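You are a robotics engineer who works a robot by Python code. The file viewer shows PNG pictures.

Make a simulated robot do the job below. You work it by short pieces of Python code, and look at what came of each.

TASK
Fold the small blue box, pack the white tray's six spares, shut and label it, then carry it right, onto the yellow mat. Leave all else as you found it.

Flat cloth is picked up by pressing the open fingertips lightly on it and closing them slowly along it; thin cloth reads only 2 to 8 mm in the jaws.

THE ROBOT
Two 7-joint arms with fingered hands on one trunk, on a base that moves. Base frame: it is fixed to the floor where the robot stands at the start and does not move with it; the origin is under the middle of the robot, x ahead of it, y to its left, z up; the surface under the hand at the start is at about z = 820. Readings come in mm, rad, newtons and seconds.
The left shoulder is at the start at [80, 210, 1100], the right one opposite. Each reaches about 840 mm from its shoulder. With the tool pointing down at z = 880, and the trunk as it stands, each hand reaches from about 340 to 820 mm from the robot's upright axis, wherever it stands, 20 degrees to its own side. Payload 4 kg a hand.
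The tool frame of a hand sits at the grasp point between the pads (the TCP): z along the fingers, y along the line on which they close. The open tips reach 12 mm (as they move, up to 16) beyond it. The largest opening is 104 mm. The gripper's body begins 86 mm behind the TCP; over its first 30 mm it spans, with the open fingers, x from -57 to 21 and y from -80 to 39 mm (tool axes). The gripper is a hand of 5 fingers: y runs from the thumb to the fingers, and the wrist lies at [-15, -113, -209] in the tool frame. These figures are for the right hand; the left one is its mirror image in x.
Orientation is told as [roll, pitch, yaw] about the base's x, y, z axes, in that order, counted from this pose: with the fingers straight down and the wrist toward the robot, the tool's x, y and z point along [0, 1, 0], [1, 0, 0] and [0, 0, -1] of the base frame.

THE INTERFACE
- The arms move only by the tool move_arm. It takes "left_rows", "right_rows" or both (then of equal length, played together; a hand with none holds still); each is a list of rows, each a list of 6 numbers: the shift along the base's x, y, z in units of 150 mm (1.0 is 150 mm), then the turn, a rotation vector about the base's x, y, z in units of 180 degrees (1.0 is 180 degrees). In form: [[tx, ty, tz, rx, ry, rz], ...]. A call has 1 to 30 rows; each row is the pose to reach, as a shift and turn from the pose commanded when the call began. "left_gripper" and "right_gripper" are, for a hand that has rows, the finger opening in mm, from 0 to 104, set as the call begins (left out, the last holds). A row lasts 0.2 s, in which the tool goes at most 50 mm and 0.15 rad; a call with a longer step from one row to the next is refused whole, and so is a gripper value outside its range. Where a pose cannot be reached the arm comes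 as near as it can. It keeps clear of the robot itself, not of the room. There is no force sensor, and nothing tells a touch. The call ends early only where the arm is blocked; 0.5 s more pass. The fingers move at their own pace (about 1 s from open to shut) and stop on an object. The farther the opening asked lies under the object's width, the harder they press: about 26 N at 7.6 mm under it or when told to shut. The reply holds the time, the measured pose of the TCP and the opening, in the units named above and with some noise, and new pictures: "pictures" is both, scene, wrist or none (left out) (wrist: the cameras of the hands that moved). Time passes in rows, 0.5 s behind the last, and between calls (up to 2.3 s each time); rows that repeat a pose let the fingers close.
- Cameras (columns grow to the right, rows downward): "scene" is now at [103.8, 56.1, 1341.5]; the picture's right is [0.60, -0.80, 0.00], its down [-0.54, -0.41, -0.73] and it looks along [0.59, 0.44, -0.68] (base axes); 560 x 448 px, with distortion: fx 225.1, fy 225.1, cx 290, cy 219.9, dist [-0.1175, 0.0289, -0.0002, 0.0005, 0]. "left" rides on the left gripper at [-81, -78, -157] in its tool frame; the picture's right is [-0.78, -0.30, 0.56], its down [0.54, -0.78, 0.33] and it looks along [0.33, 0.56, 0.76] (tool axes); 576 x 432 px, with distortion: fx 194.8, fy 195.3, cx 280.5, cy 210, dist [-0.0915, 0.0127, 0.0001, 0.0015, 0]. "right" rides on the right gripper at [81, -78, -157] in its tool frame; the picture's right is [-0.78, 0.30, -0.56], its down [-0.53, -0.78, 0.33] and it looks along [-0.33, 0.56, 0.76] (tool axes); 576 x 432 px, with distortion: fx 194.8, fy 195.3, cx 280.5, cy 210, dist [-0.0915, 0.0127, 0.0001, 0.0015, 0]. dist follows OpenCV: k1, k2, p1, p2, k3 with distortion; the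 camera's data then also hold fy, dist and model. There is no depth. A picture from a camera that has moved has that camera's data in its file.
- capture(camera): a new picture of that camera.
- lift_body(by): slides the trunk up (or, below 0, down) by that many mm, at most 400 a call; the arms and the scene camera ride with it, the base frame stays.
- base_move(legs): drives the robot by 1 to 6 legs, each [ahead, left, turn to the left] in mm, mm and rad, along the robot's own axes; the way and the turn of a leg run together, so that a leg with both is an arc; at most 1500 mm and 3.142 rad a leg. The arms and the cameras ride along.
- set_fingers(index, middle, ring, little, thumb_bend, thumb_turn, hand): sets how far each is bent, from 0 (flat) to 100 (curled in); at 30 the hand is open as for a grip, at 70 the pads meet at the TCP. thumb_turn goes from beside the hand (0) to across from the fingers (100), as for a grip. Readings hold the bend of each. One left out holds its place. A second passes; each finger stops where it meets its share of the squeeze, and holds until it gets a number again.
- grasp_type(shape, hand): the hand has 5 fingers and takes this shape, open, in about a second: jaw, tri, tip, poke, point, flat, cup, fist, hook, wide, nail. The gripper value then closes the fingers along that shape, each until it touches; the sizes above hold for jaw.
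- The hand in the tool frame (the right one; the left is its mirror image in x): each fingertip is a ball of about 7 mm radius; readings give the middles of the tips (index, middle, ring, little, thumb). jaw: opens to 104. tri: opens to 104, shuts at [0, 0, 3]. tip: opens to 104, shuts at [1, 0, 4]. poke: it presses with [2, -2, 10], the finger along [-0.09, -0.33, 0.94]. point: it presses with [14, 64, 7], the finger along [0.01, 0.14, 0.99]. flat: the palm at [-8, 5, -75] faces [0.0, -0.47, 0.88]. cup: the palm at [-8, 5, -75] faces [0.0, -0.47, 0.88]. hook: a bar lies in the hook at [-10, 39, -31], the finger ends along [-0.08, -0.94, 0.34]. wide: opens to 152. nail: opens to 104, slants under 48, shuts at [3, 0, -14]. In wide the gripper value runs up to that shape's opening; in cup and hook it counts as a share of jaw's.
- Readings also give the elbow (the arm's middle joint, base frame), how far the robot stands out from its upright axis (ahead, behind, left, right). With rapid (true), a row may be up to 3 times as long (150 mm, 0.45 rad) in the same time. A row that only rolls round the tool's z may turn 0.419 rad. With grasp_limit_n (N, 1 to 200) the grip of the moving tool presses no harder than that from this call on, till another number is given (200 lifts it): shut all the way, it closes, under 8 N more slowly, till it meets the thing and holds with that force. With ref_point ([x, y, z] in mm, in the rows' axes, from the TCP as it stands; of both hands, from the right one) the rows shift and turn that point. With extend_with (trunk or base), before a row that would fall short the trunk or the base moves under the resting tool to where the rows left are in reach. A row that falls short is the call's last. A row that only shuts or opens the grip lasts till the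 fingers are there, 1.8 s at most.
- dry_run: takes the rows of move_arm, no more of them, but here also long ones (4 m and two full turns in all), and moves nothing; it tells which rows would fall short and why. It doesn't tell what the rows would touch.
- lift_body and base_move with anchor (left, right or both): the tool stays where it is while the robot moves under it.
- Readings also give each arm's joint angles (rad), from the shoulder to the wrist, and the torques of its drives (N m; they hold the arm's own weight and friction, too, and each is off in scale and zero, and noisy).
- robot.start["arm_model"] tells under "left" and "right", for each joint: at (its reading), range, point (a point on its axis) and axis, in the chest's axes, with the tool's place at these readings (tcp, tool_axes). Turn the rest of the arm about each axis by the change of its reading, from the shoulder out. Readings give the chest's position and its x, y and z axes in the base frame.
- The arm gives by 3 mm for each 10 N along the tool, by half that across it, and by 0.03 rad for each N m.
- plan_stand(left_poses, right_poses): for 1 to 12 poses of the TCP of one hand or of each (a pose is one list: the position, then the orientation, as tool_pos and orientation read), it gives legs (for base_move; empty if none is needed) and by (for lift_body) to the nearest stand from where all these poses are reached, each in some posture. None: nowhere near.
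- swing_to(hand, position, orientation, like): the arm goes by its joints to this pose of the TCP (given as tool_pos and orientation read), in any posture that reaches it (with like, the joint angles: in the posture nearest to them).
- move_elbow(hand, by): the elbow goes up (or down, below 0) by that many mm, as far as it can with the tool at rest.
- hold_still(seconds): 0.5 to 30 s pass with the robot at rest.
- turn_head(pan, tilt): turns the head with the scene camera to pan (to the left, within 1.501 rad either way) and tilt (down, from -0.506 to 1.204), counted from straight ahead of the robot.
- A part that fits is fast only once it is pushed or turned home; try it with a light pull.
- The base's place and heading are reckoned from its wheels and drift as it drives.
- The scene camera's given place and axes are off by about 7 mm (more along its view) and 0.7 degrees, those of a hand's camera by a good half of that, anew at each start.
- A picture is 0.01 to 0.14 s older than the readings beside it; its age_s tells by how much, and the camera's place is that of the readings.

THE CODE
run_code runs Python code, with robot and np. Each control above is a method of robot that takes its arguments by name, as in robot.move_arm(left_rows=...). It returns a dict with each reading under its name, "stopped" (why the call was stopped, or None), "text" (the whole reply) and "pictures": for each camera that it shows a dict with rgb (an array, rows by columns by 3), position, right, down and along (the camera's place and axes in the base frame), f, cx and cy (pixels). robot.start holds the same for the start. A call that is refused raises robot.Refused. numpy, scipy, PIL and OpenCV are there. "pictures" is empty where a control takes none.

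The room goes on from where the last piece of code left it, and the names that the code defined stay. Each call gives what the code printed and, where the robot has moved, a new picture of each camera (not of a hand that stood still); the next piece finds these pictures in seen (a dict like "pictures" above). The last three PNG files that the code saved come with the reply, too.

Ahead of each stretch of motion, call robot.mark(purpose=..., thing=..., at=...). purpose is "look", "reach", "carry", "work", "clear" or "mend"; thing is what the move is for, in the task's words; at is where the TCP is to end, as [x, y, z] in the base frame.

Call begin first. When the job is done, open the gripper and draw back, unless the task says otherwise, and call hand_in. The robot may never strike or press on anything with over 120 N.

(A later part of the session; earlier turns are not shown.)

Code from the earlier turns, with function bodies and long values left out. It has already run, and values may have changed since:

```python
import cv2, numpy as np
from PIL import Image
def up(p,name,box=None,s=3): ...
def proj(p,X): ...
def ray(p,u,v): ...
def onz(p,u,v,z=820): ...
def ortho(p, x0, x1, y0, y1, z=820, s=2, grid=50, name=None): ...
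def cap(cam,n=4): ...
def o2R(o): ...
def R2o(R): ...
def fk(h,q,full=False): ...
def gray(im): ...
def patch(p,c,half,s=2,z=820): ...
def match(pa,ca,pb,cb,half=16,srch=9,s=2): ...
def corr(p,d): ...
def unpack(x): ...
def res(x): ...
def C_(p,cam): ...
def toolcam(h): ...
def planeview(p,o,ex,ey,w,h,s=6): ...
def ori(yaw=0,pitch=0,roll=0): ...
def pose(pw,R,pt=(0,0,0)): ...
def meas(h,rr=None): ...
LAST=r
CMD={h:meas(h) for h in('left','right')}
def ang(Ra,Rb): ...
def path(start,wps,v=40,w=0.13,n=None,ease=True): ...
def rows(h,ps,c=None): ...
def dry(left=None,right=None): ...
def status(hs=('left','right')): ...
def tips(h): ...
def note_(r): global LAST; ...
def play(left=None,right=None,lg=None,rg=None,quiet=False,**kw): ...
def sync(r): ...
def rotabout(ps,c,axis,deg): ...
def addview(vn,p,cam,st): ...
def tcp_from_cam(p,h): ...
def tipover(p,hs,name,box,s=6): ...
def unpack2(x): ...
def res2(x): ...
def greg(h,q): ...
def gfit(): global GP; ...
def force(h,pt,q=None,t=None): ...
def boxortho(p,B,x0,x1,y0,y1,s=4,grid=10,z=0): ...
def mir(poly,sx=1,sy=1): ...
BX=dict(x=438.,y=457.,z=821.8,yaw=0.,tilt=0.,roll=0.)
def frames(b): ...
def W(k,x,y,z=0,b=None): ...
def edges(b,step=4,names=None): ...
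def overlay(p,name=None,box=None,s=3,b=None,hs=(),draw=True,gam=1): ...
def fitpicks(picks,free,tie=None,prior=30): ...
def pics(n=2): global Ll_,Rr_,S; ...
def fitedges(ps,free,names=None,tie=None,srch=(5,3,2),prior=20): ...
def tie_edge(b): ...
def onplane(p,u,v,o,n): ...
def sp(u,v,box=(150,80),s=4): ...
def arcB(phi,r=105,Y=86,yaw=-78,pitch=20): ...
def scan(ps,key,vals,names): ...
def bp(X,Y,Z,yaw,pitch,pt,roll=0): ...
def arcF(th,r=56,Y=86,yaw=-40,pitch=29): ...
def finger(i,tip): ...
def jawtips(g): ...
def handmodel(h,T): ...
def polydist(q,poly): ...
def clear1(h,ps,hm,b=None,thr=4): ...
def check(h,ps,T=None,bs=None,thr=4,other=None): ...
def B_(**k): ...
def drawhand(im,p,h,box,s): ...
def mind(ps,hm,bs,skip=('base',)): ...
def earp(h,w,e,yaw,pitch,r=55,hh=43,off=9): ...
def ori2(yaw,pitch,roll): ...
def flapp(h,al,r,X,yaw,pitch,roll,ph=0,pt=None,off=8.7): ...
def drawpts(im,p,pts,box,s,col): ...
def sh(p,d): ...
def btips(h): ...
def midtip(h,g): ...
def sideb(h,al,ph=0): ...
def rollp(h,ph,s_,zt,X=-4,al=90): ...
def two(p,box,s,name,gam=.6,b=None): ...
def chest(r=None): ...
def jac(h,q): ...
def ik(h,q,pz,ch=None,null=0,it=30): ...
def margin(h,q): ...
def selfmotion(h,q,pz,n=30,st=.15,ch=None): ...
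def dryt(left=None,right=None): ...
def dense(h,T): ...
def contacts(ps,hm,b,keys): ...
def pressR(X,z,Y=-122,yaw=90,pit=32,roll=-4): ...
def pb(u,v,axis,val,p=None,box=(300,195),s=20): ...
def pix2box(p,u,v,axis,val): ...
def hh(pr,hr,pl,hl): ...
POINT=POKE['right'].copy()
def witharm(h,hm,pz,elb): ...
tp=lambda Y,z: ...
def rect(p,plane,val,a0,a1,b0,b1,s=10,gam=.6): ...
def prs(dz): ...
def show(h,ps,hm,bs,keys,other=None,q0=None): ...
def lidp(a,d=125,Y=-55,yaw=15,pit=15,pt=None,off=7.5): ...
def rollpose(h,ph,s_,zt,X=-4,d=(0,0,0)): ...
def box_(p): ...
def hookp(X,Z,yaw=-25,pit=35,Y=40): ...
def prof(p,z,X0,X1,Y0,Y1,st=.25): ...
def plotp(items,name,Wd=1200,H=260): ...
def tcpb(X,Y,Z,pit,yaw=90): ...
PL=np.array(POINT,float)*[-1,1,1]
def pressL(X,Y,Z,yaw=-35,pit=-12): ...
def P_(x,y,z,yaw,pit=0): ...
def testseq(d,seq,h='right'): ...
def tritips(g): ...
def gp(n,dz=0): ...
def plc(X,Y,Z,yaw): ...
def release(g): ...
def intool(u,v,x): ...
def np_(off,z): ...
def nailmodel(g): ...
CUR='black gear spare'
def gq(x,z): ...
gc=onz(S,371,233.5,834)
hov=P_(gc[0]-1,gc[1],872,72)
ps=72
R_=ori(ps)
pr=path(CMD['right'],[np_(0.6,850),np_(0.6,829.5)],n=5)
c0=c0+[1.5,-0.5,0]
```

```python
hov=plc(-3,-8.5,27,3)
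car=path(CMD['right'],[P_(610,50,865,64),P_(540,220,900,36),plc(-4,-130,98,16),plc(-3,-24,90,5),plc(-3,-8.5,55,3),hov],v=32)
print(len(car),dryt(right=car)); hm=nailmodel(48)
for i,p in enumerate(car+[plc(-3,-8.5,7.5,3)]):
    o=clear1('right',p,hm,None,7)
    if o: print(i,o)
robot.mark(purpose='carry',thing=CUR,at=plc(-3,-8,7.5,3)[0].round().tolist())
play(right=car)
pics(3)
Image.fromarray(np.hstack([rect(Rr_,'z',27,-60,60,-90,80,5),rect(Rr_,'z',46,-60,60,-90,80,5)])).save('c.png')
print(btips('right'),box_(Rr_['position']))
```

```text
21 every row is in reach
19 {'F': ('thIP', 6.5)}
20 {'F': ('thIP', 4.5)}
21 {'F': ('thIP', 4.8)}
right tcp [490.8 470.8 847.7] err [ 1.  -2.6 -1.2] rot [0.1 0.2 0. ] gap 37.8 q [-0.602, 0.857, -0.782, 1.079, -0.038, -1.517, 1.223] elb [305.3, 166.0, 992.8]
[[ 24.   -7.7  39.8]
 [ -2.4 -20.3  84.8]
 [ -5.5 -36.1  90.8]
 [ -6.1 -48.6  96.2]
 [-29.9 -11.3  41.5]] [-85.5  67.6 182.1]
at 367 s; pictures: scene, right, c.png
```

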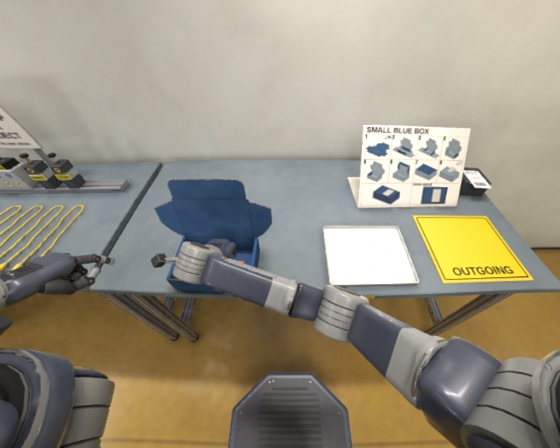

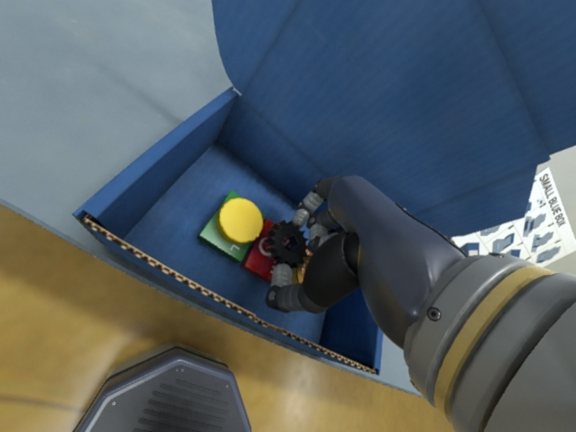

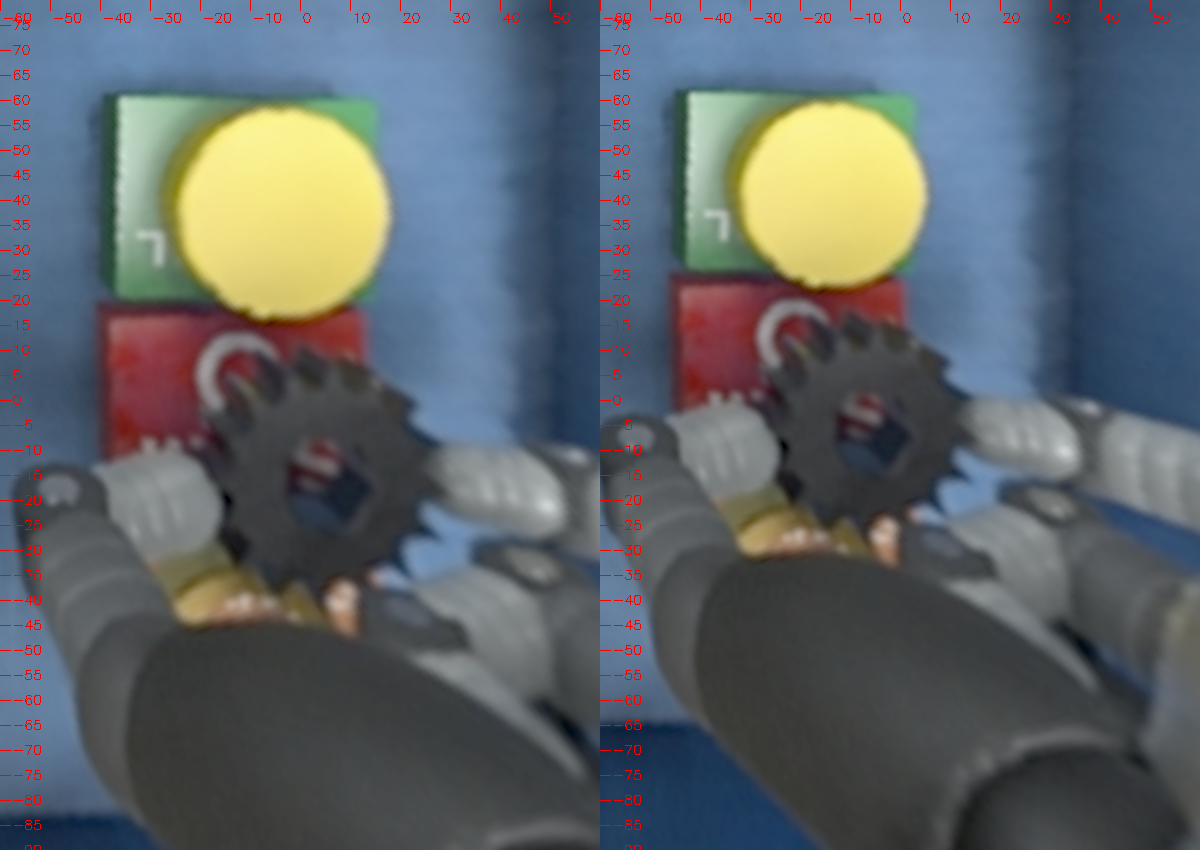

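```python
c=CMD['right']
play(right=[sh(c,(0,0.5,-8)),sh(c,(0,0.5,-16)),sh(c,(0,0.5,-21))])
print(btips('right'),force('right',[0,0,-13]))
pics(2); overlay(Rr_,'r.png',(200,150,360,330),5,draw=False,gam=.6)
```

```text
right tcp [490.5 473.6 828.7] err [ 0.7 -0.3  0.8] rot [0.1 0.1 0.1] gap 38.5 q [-0.613, 0.838, -0.785, 1.033, -0.052, -1.463, 1.244] elb [302.7, 165.2, 988.0]
[[ 23.6  -4.9  20.9]
 [ -2.8 -17.5  65.8]
 [ -5.9 -33.3  71.8]
 [ -6.6 -45.8  77.3]
 [-28.8  -9.6  21.4]] (array([ 1.2, -0.2,  1.2]), array([-0.58,  0.52, -0.15, -0.86, -0.02, -0.05, -0.11]))
at 368 s; pictures: scene, right, r.png
```

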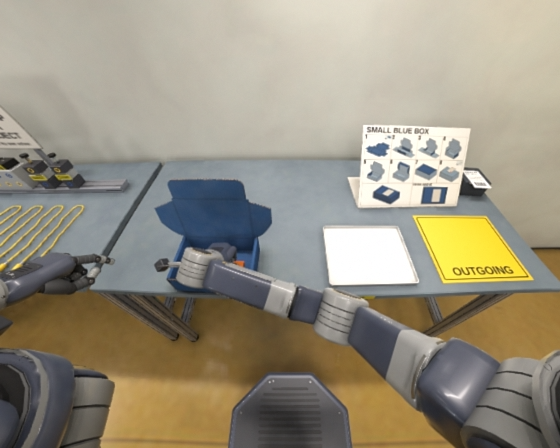

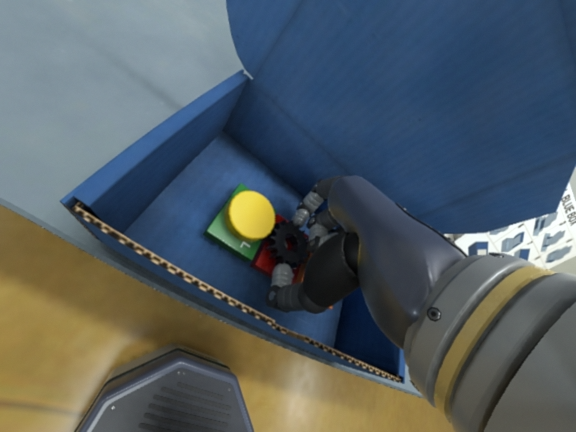

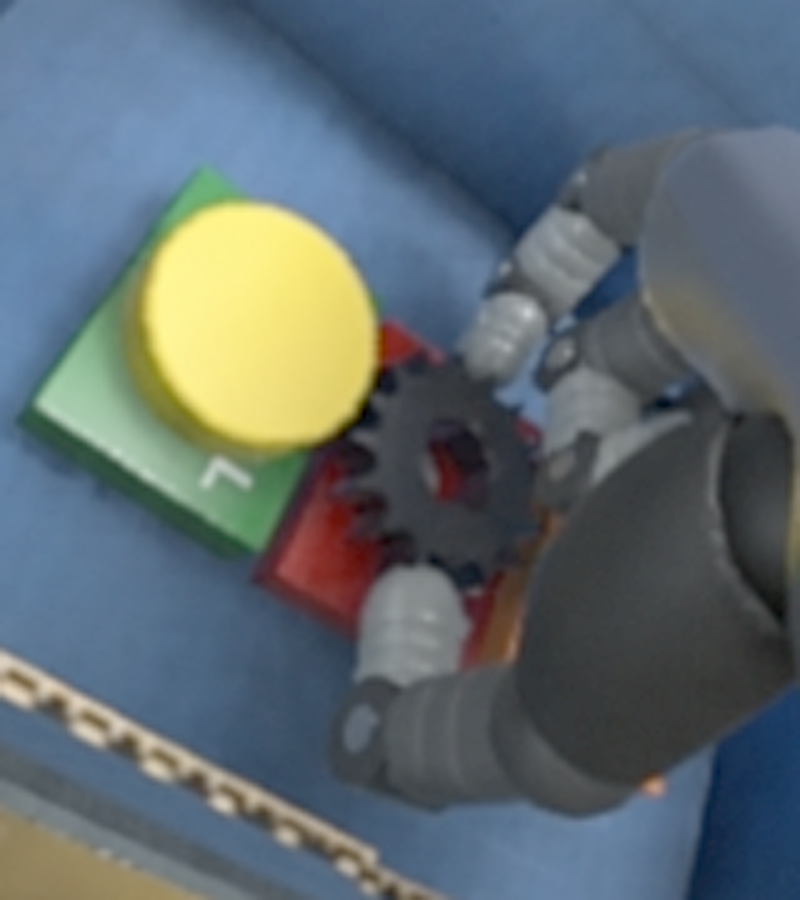

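```python
c=CMD['right']
tgt=P_(545,268,1135,8,20)
pr=[c]+path(c,[plc(-2,-7,50,3),plc(-6,-22,98,3),P_(500,360,1030,6,10),tgt],v=40)
print(len(pr),dryt(right=pr)); hm=nailmodel(48)
for i,p in enumerate(pr):
    o=clear1('right',p,hm,None,5)
    if o: print(i,o)
print([clear1('right',sh(tgt,(0,y,0)),hm,None,25) for y in (60,120,215)])
robot.mark(purpose='clear',thing=CUR,at=tgt[0].round().tolist())
play(right=pr,rg=47)
pics(4); Image.fromarray(rect(S,'z',27,-90,90,-125,125,4)).save('s.png'); overlay(Ll_,'l.png',(290,50,480,220),5,draw=False,gam=.7)
ortho(S,425,675,-130,165,z=834,s=2,grid=50,name='a.png')
```

```text
13 every row is in reach
0 {'F': ('thIP', 4.8)}
[{}, {}, {}]
right tcp [ 547.   270.  1135.1] err [2.  2.  0.1] rot [ 0.1  0.1 -0.3] gap 45.4 q [-0.072, 1.08, -0.644, 1.883, 0.099, -1.922, 0.651] elb [376.0, 60.9, 1044.6]
at 372 s; pictures: scene, right, s.png, l.png, a.png
```

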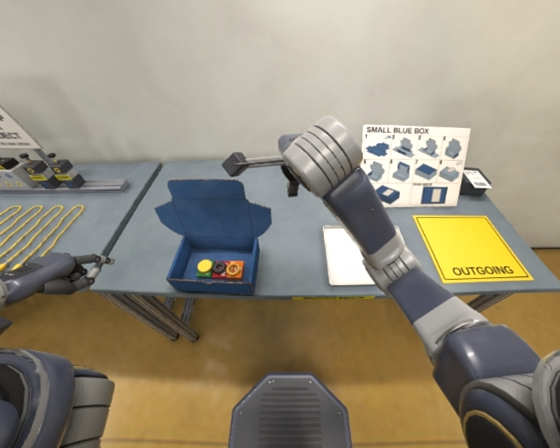

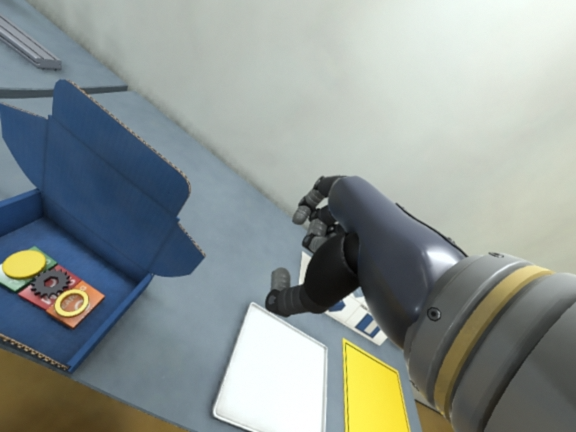

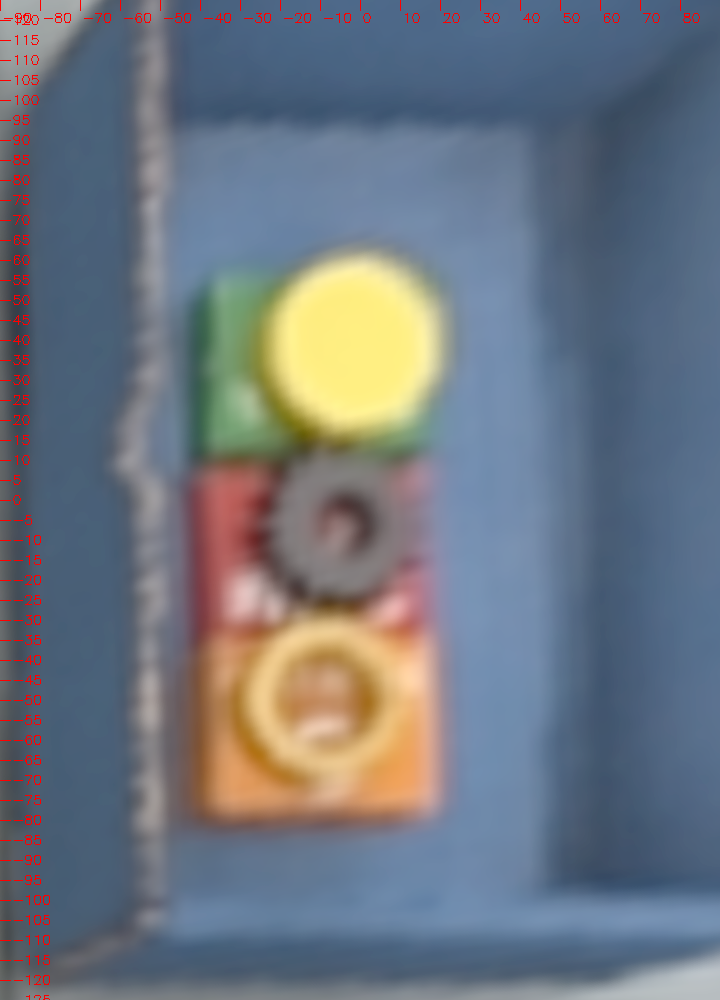

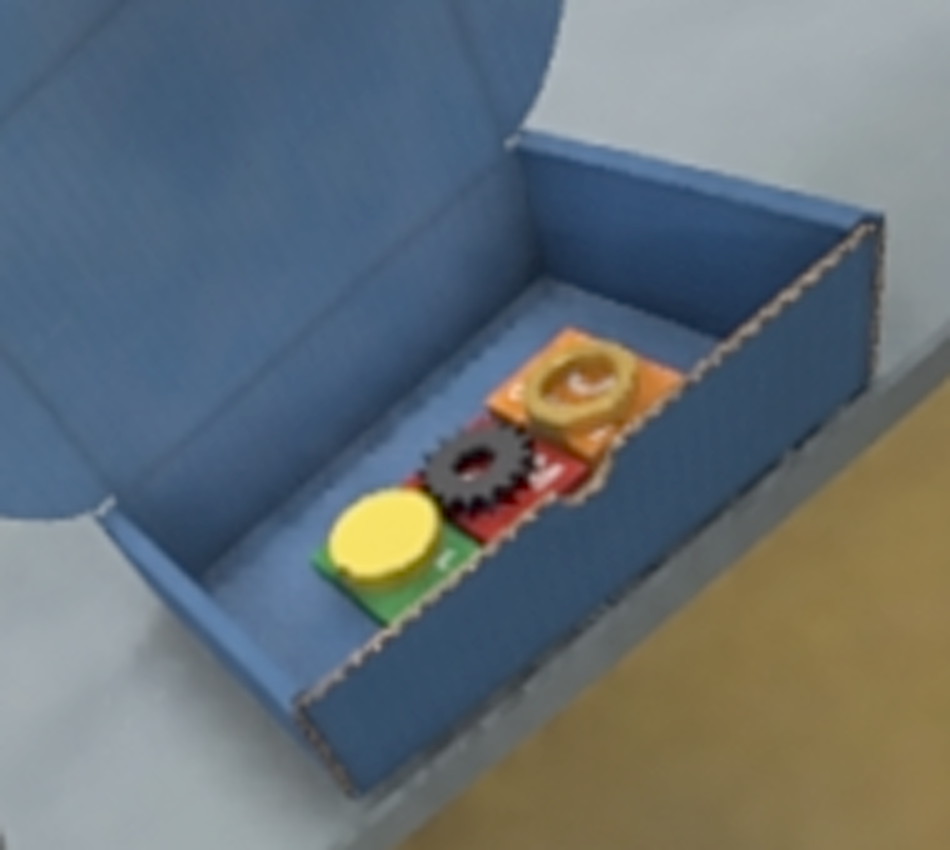

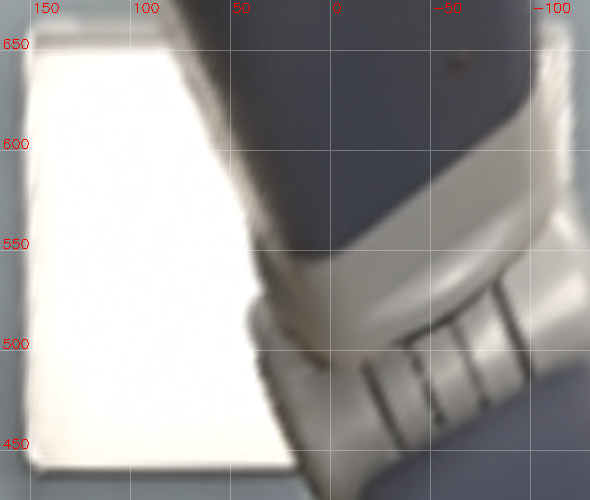

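```python
robot.mark(purpose='reach',thing='tuck flap of the box lid',at=[547,484,1135])
r=sync(robot.base_move(legs=[[0,215,0]])); print([l for l in r['text'].split('\n') if 'base' in l or 'chest' in l])
note_(robot.grasp_type(shape='tri',hand='right'))
pics(5)
fitedges([S,Rr_,Ll_],['x','y','yaw','F','B','lid','T','dL','dR'],srch=(7,4,2,2))
Rb,tb=frames(BX)['base']
overlay(Rr_,'r.png',None,2); overlay(Ll_,'l.png',None,2); print(btips('right'))
```

```text
['chest position: [39.7, 479.6, 1199.5]', 'chest axes: [[1.0, 0.0051, -0.0019], [-0.0051, 1.0, -0.0023], [0.0019, 0.0023, 1.0]]']
{'x': 494.2, 'y': 482.8, 'yaw': -1.2, 'F': 91.3, 'B': 88.6, 'lid': -4.0, 'T': 0.6, 'dL': 6.6, 'dR': 1.4} med 0.33 2709
[[105.1  16.5 330.5]
 [104.    0.  327. ]
 [ 30.6 -27.2 362.5]
 [ 29.2 -39.1 368. ]
 [  0.1  -6.  291.8]]
at 375 s; pictures: scene, right, left, r.png, l.png
```

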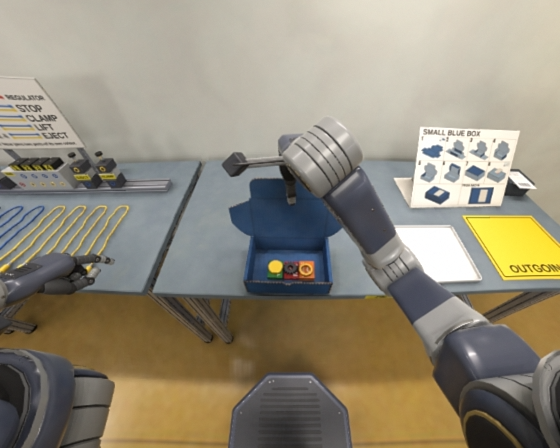

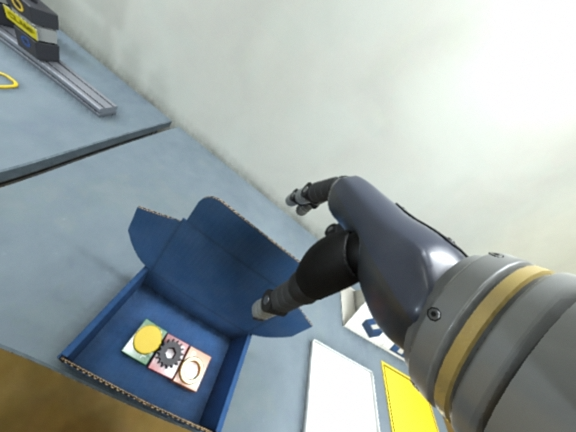

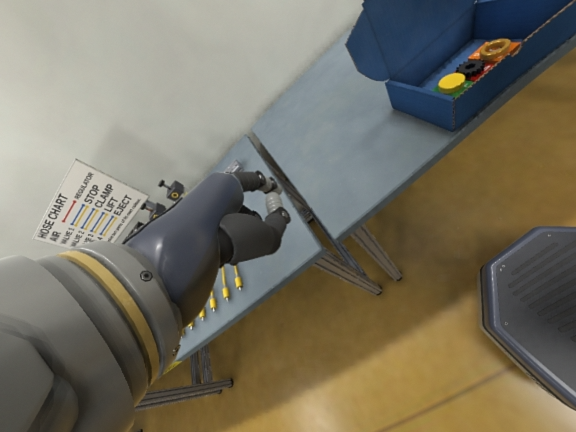

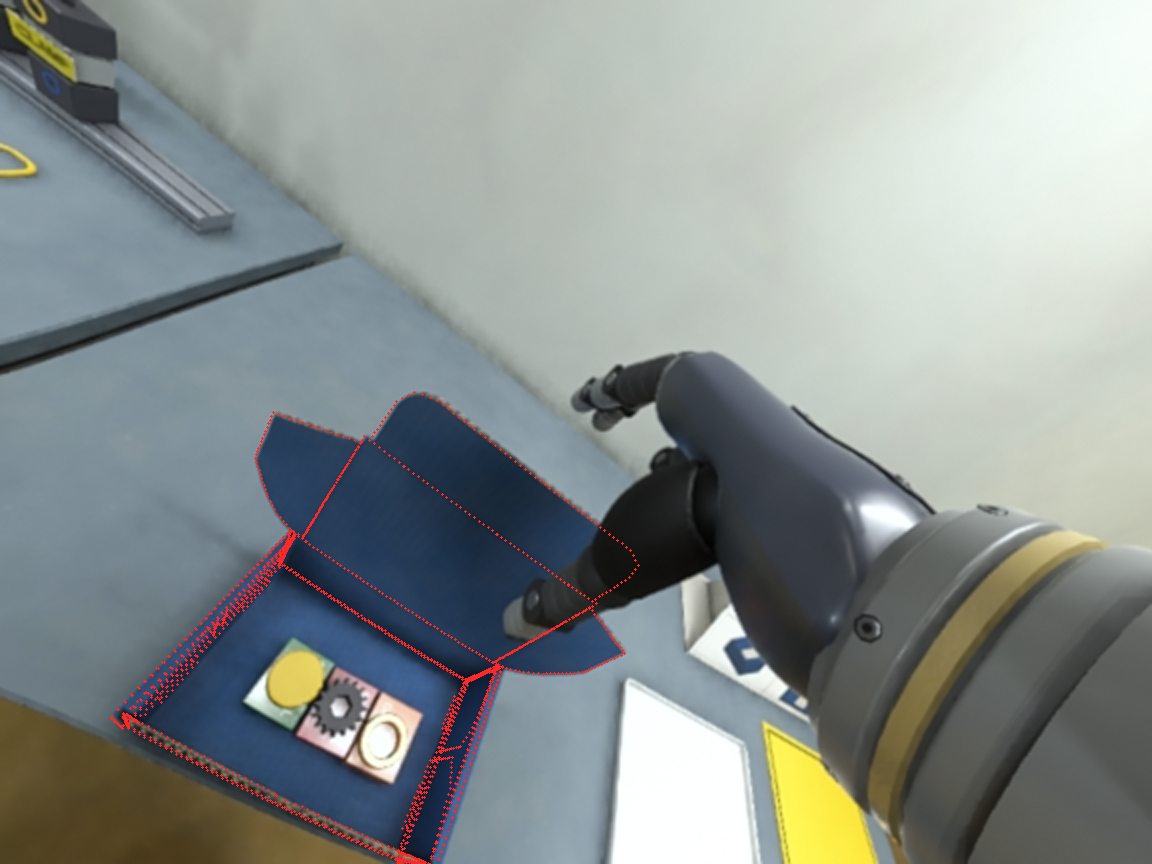

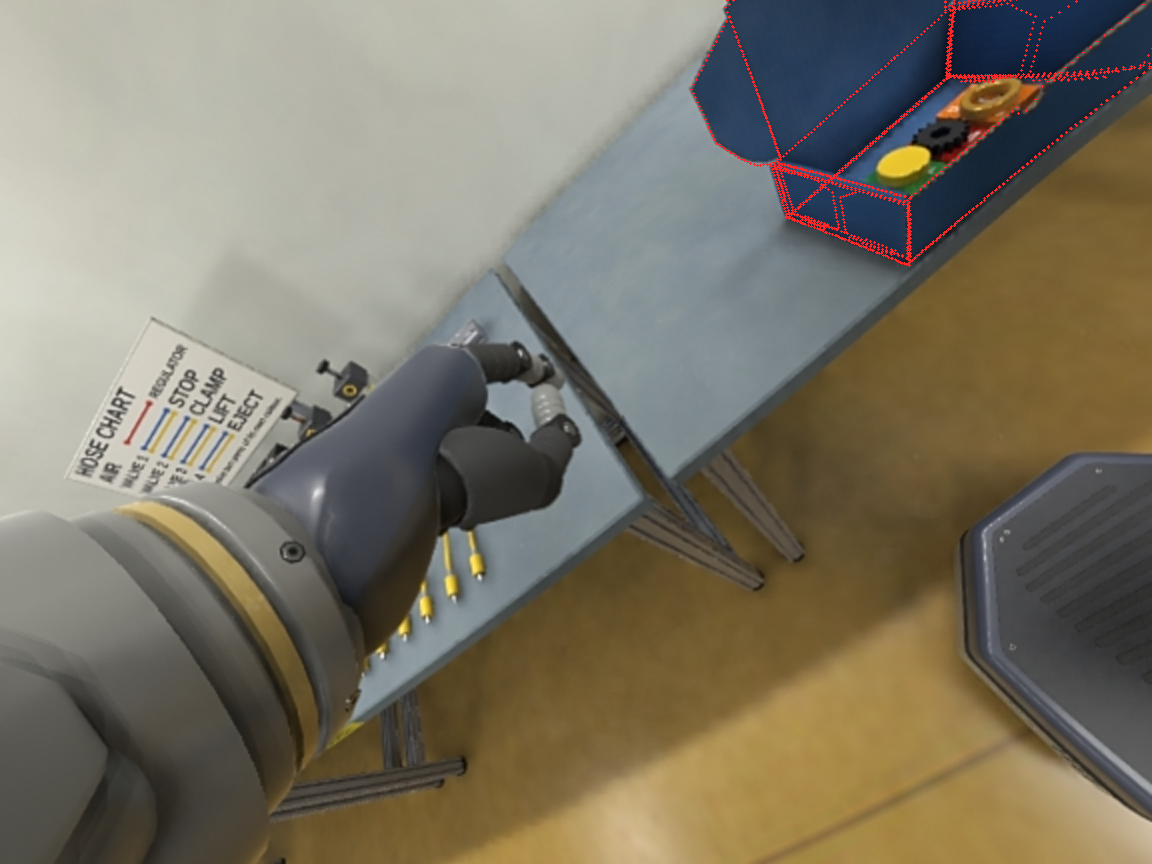

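```python
PR_=np.array(POINT,float)
def tuckp(T,pit,l=None,s=46,Y=0):
    b=B_(T=T,lid=BX['lid'] if l is None else l)
    return pose(W('T',288+s,Y,-1,b),ori(BX['yaw'],pit),[0,0,3.5])
def dustp(h,th,l,psi=30,pit=45,hh_=92,out=0,B=None,dep=11):
    s=1 if h=='left' else -1; n='dL' if s>0 else 'dR'
    b=B_(lid=l,B=BX['B'] if B is None else B,**{n:th})
    yw=np.radians(BX['yaw']-s*psi); f=np.array([np.cos(yw),np.sin(yw),0]); nn=np.array([-f[1],f[0],0])*(-s)
    if th<90-psi: tip=W(n,142.5+hh_,s*163.5,-1,b)-8*nn+dep*f
    else: tip=W(n,142.5+hh_,s*(163.5-dep),-9,b)
    return pose(tip-out*nn,ori(BX['yaw']-s*psi,pit),(PL if s>0 else PR_)[0])
g0=tuckp(12,20)
app=path(CMD['right'],[sh(tuckp(0,20),(-4,0,32)),sh(g0,(3,0,0))],v=25)
fold=path(g0,[tuckp(30,30),tuckp(55,45),tuckp(80,60),tuckp(100,72),tuckp(118,84)],v=18,w=.11)
print(len(app),len(fold),dryt(right=app+fold))
ht=handmodel('right',tritips(2))
for T,p in((12,20),(55,45),(118,84)): print(T,contacts(tuckp(T,p),ht,B_(T=T),['T','lid','F']))
seq=[(5,-4,35),(8,8,35),(30,5,32),(60,0,28),(80,0,26),(100,1,25),(99,25,25),(98,50,25)]
hl=handmodel('left',PL); hr=handmodel('right',PR_)
for th,l,psi in seq:
    a=dustp('left',th,l,psi); c_=dustp('right',th,l,psi); b=B_(lid=l,dL=th,dR=th,T=50)
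    print(th,l,box_(c_[0]+c_[1]@PR_[0]),{k:v[:2] for k,v in contacts(c_,hr,b,['dR','T','oR','F']).items()},hh(c_,hr,a,hl)[2])
print(dryt(left=[dustp('left',5,-4,35,out=25)]+[dustp('left',*x) for x in seq],right=[tuckp(60,60)]+[dustp('right',*x) for x in seq]))
```

```text
4 12 every row is in reach
12 {'T': ('midTIP', -0.2, [92.0, -9.0, 260.0]), 'lid': ('thTIP', 36.8, [76.0, 0.0, 255.0]), 'F': ('thTIP', 231.1, [76.0, 0.0, 255.0])}
55 {'T': ('idxTIP', -0.1, [60.0, 8.0, 247.0]), 'lid': ('idxTIP', 37.5, [60.0, 8.0, 247.0]), 'F': ('thP', 185.7, [-7.0, 2.0, 253.0])}
118 {'T': ('idxTIP', -1.2, [48.0, 8.0, 202.0]), 'lid': ('idxTIP', 32.0, [48.0, 8.0, 202.0]), 'F': ('cuff', 48.1, [-133.0, -15.0, 130.0])}
5 -4 [  93.  -163.5  159.3] {'dR': ('idxM', 0.8), 'T': ('idxM', 73.6), 'oR': ('idxTIP', 96.8), 'F': ('thP', 140.1)} 313.0
8 8 [  70.7 -163.2  157.6] {'dR': ('idxM', 1.9), 'T': ('idxM', 73.7), 'oR': ('idxTIP', 93.7), 'F': ('thP', 126.9)} 312.3
30 5 [  54.2 -156.6  157.1] {'dR': ('idxM', 1.5), 'T': ('idxD', 71.3), 'oR': ('thP', 88.8), 'F': ('thP', 108.9)} 299.1
60 0 [  40.5 -135.9  160.4] {'dR': ('idxTIP', 0.4), 'T': ('idxTIP', 66.1), 'oR': ('thP', 69.9), 'F': ('thP', 83.9)} 257.8
80 0 [  32.2 -120.7  160.2] {'dR': ('idxTIP', -0.0), 'T': ('idxM', 64.8), 'oR': ('thP', 57.4), 'F': ('thP', 67.8)} 227.4
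100 1 [  27.8 -104.   159.5] {'dR': ('idxTIP', 0.0), 'T': ('idxM', 61.8), 'oR': ('thP', 47.1), 'F': ('thP', 54.9)} 194.1
99 25 [  -5.6 -104.9  131.9] {'dR': ('idxTIP', -0.0), 'T': ('idxP', 52.5), 'oR': ('thP', 25.1), 'F': ('thP', 28.2)} 195.8
98 50 [ -25.3 -105.7   91.5] {'dR': ('idxTIP', -0.0), 'T': ('idxP', 40.3), 'oR': ('thD', 7.1), 'F': ('thD', 11.4)} 197.5
every row is in reach
at 375 s; pictures: scene
```

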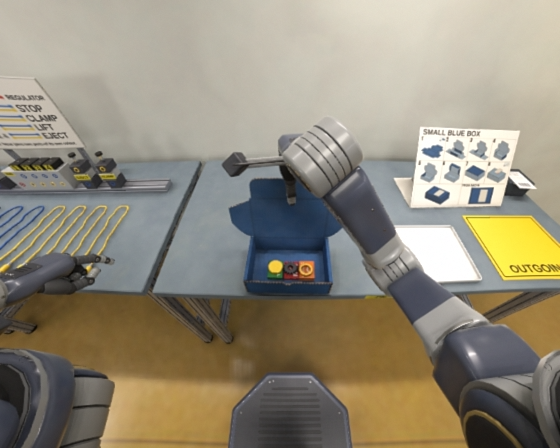

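```python
preL=dustp('left',6,-4,35,hh_=98,out=22)
pl=path(CMD['left'],[sh(preL,(-50,50,0)),preL],n=len(fold))
print(dryt(left=pl)); check('left',pl,thr=10)
robot.mark(purpose='reach',thing='tuck flap of the box lid',at=g0[0].round().tolist())
play(right=app,rg=36,grasp_limit_n=12,quiet=True)
play(right=[g0],rg=0)
print(btips('right'))
if LAST['right_finger_gap']<8:
    robot.mark(purpose='work',thing='tuck flap of the box lid',at=fold[-1][0].round().tolist())
    play(right=fold,left=pl)
pics(4)
BX.update(T=112)
fitedges([S,Rr_,Ll_],['x','y','yaw','B','lid','T','dL','dR'],srch=(8,5,3,2))
Rb,tb=frames(BX)['base']
overlay(Rr_,'r.png',None,2,gam=.7); overlay(Ll_,'l.png',None,2,gam=.7); print(btips('right'),force('right',[0,0,0]))
```

```text
every row is in reach
right tcp [ 578.6  479.3 1081.5] err [ 1.4 -1.8 -1.4] rot [ 0.1  0.1 -0.1] gap 19.9 q [-0.065, 0.962, -0.728, 1.785, -0.08, -1.813, 0.761] elb [357.0, 268.3, 1015.5]
[[102.3   7.5 261.9]
 [100.8 -10.9 260.7]
 [ 59.1 -26.8 309.2]
 [ 55.4 -38.2 314.3]
 [ 67.6  -1.9 250.5]]
{'x': 494.4, 'y': 483.1, 'yaw': -0.8, 'B': 89.3, 'lid': -2.4, 'T': 99.0, 'dL': 7.1, 'dR': 4.0} med 0.45 2461
[[102.1   6.6 261.9]
 [100.6 -11.8 260.7]
 [ 58.8 -27.4 309.2]
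 [ 55.  -38.8 314.3]
 [ 67.5  -2.6 250.5]] (array([ 1.2, -0.3,  1.5]), array([-0.17,  0.61, -0.11, -0.56,  0.05, -0.05, -0.15]))
at 378 s; pictures: scene, right, r.png, l.png
```

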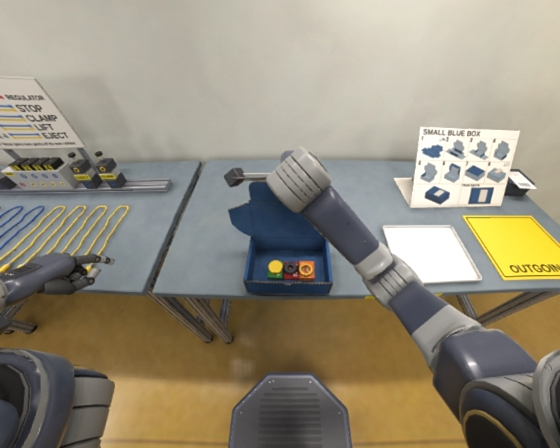

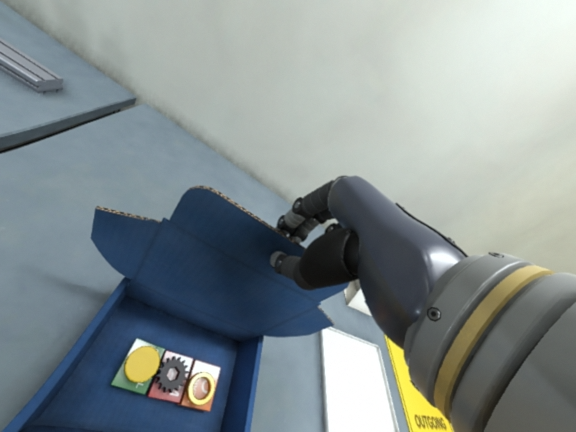

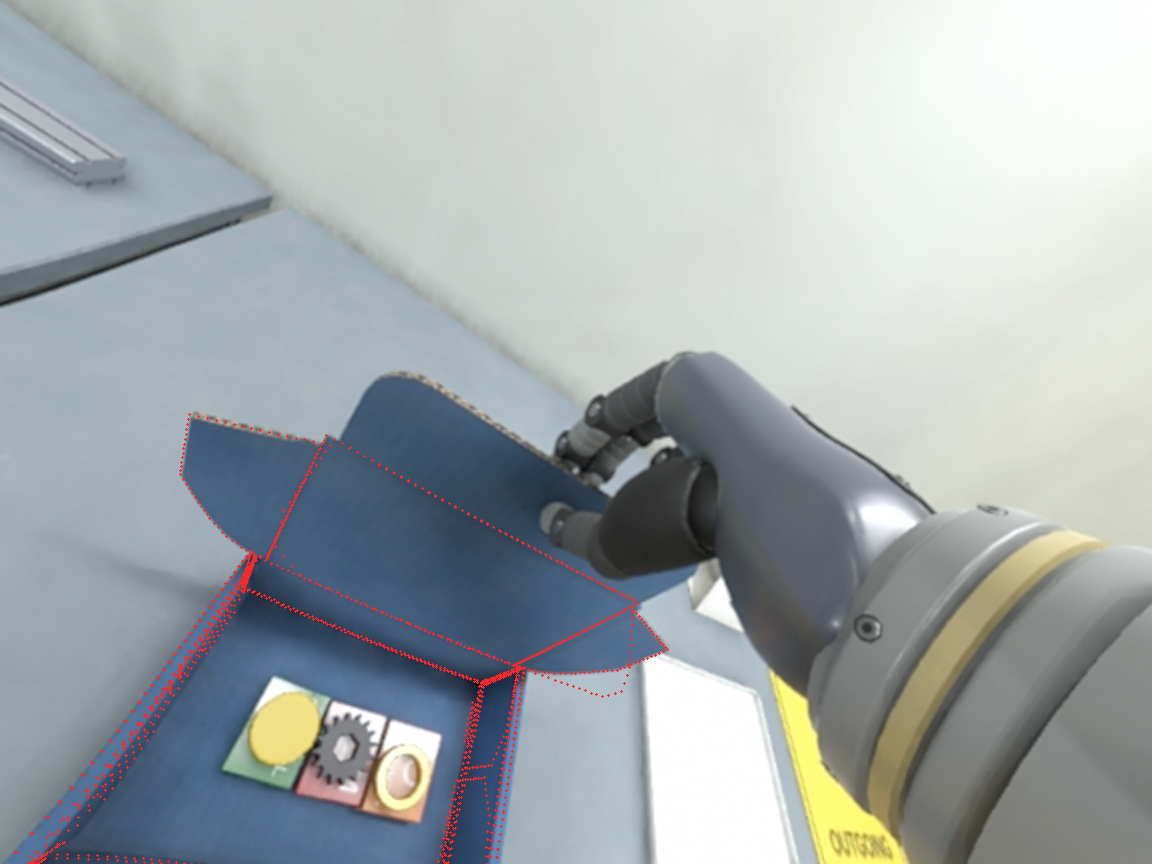

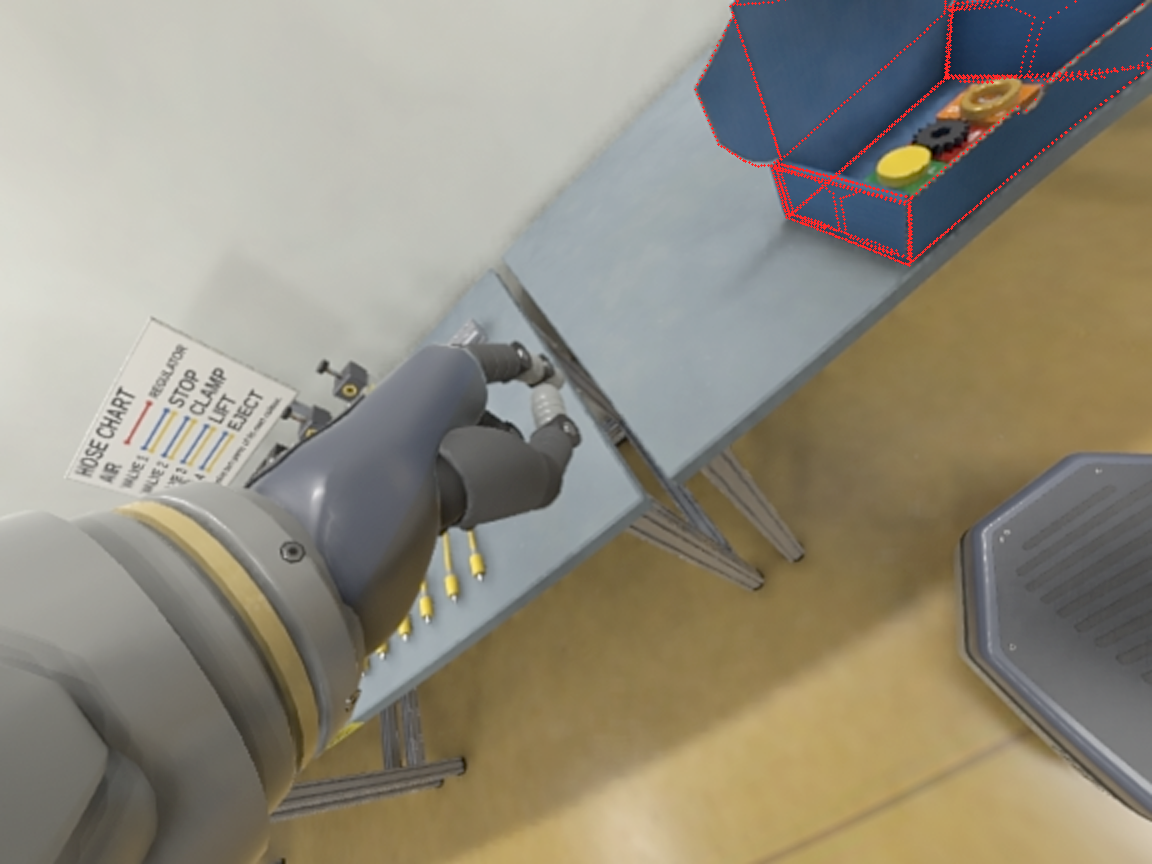

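```python
BX.update(T=2,lid=-4,B=88.6,dR=1.4,dL=6.6)
play(right=[CMD['right']],rg=0)
print(btips('right'))
if LAST['right_finger_gap']<8:
    robot.mark(purpose='work',thing='tuck flap of the box lid',at=fold[-1][0].round().tolist())
    play(right=fold,left=pl)
    BX.update(T=112)
pics(4)
fitedges([S,Rr_,Ll_],['x','y','yaw','B','lid','T','dL','dR'],srch=(8,5,3,2))
Rb,tb=frames(BX)['base']
overlay(Rr_,'r.png',None,2,gam=.7); overlay(Ll_,'l.png',None,2,gam=.7); print(btips('right'),force('right',[0,0,0]))
```

```text
right tcp [ 578.3  479.5 1082.2] err [ 1.1 -1.6 -0.7] rot [-0.1  0.1 -0.1] gap 0.4 q [-0.068, 0.965, -0.728, 1.782, -0.079, -1.813, 0.761] elb [356.2, 272.9, 1017.9]
[[ 89.1   5.8 259. ]
 [ 90.2 -10.2 259. ]
 [ 56.  -27.4 317.9]
 [ 53.2 -37.8 322.6]
 [ 76.   -2.3 255. ]]
left tcp [577.  699.3 941.8] err [ 2.   0.  -0.5] rot [-0.   0.   0.2] gap 96.4 q [1.117, 0.267, -0.738, 1.662, 1.417, -1.054, -1.154] elb [131.8, 749.7, 907.3]
right tcp [ 535.5  480.1 1021.6] err [-2.3 -1.8  5. ] rot [ 0.2 -0.7  0.5] gap 0.3 q [0.546, 0.445, -1.778, 1.593, -1.73, -1.332, 1.812] elb [222.3, 180.9, 933.2]
{'x': 497.5, 'y': 483.4, 'yaw': -1.1, 'B': 89.7, 'lid': -3.0, 'T': 108.3, 'dL': 7.9, 'dR': 1.2} med 0.37 2000
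[[ 43.9   6.2 208.2]
 [ 44.6 -10.4 208.3]
 [-27.  -28.5 201.2]
 [-33.  -40.  201. ]
 [ 39.2  -2.9 194.4]] (array([-1.7, -0.4, 11.7]), array([ 0.23,  0.42, -0.53, -1.66, -0.31, -0.02, -0.09]))
at 382 s; pictures: scene, right, left, r.png, l.png
```

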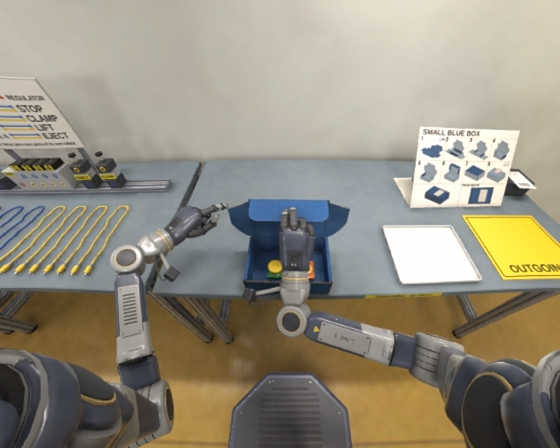

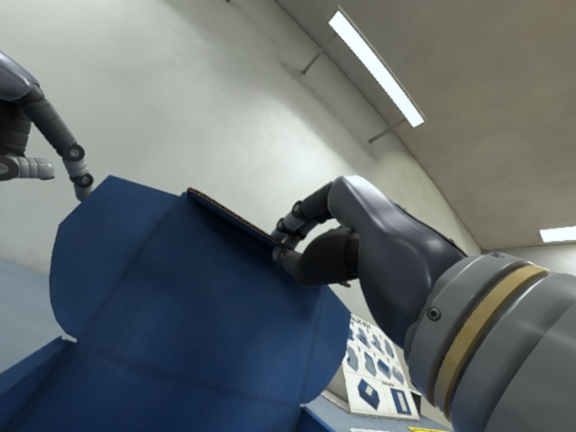

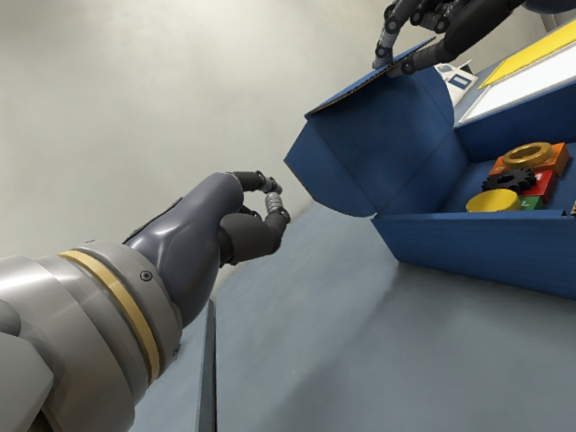

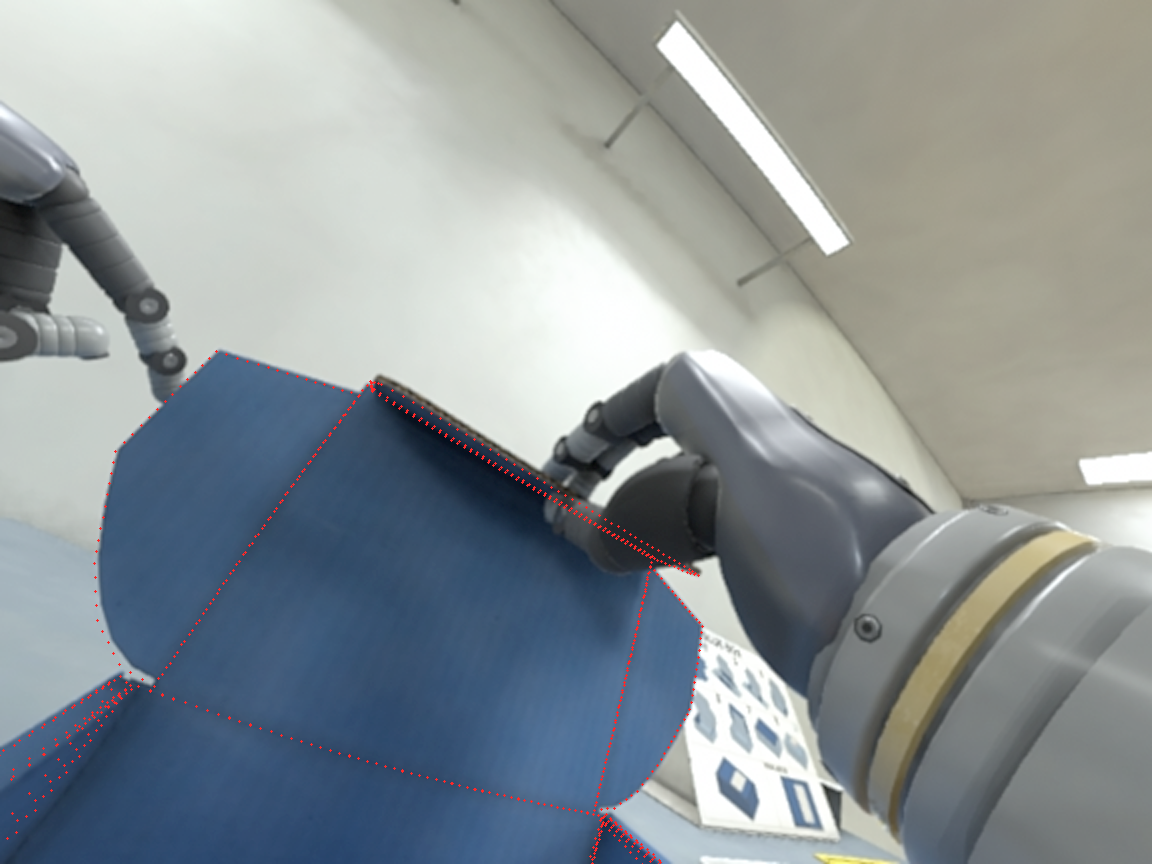

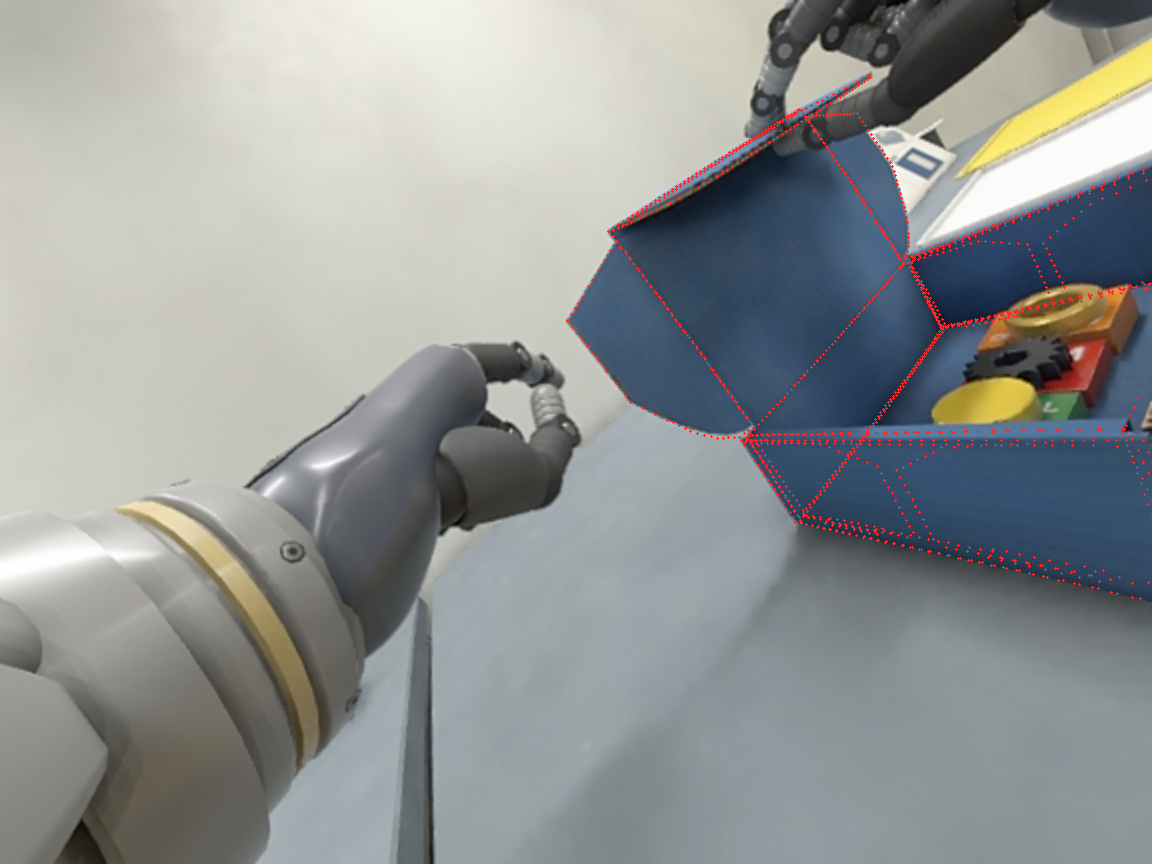

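```python
BX.update(T=48,lid=-4,B=88.6)
c=CMD['right']
preR=dustp('right',2,-4,35,hh_=98,out=22)
w=[sh(c,(-6,0,12)),(c[0]+[-42,-12,24],ori(3,76)),bp(-20,-130,205,18,60,[0,0,0]),sh(preR,(-35,-30,12)),preR]
pr=[c]+path(c,w,v=32,w=.11)
print(len(pr),dryt(right=pr)); check('right',pr[3:],T=tritips(64),thr=6)
print(contacts(preR,handmodel('right',tritips(64)),BX,['dR','T']))
robot.mark(purpose='reach',thing='dust flaps of the box lid',at=preR[0].round().tolist())
play(right=pr,rg=64)
note_(robot.grasp_type(shape='point',hand='right'))
pics(4)
fitedges([S,Rr_,Ll_],['x','y','yaw','B','lid','T','dL','dR'],srch=(8,5,3,2))
Rb,tb=frames(BX)['base']
overlay(Rr_,'r.png',None,2,gam=.7); overlay(Ll_,'l.png',None,2,gam=.7); print(btips('right')[0],btips('left')[0])
```

```text
15 every row is in reach
{'dR': ('idxM', 27.9, [97.0, -198.0, 162.0]), 'T': ('idxM', 100.9, [90.0, -202.0, 171.0])}
right tcp [576.2 260.2 942.2] err [ 2.3 -3.4  0.3] rot [ 0.  -0.2  0.1] gap 65.5 q [0.066, 0.187, 0.496, 1.705, -1.923, 1.234, 1.939] elb [155.8, 272.7, 902.3]
{'x': 496.0, 'y': 482.6, 'yaw': -0.5, 'B': 89.1, 'lid': -2.4, 'T': 55.5, 'dL': 6.7, 'dR': 1.2} med 0.33 2487
[ 110.7 -184.7  166.7] [106.3 180.4 164.8]
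at 391 s; pictures: scene, right, r.png, l.png
```

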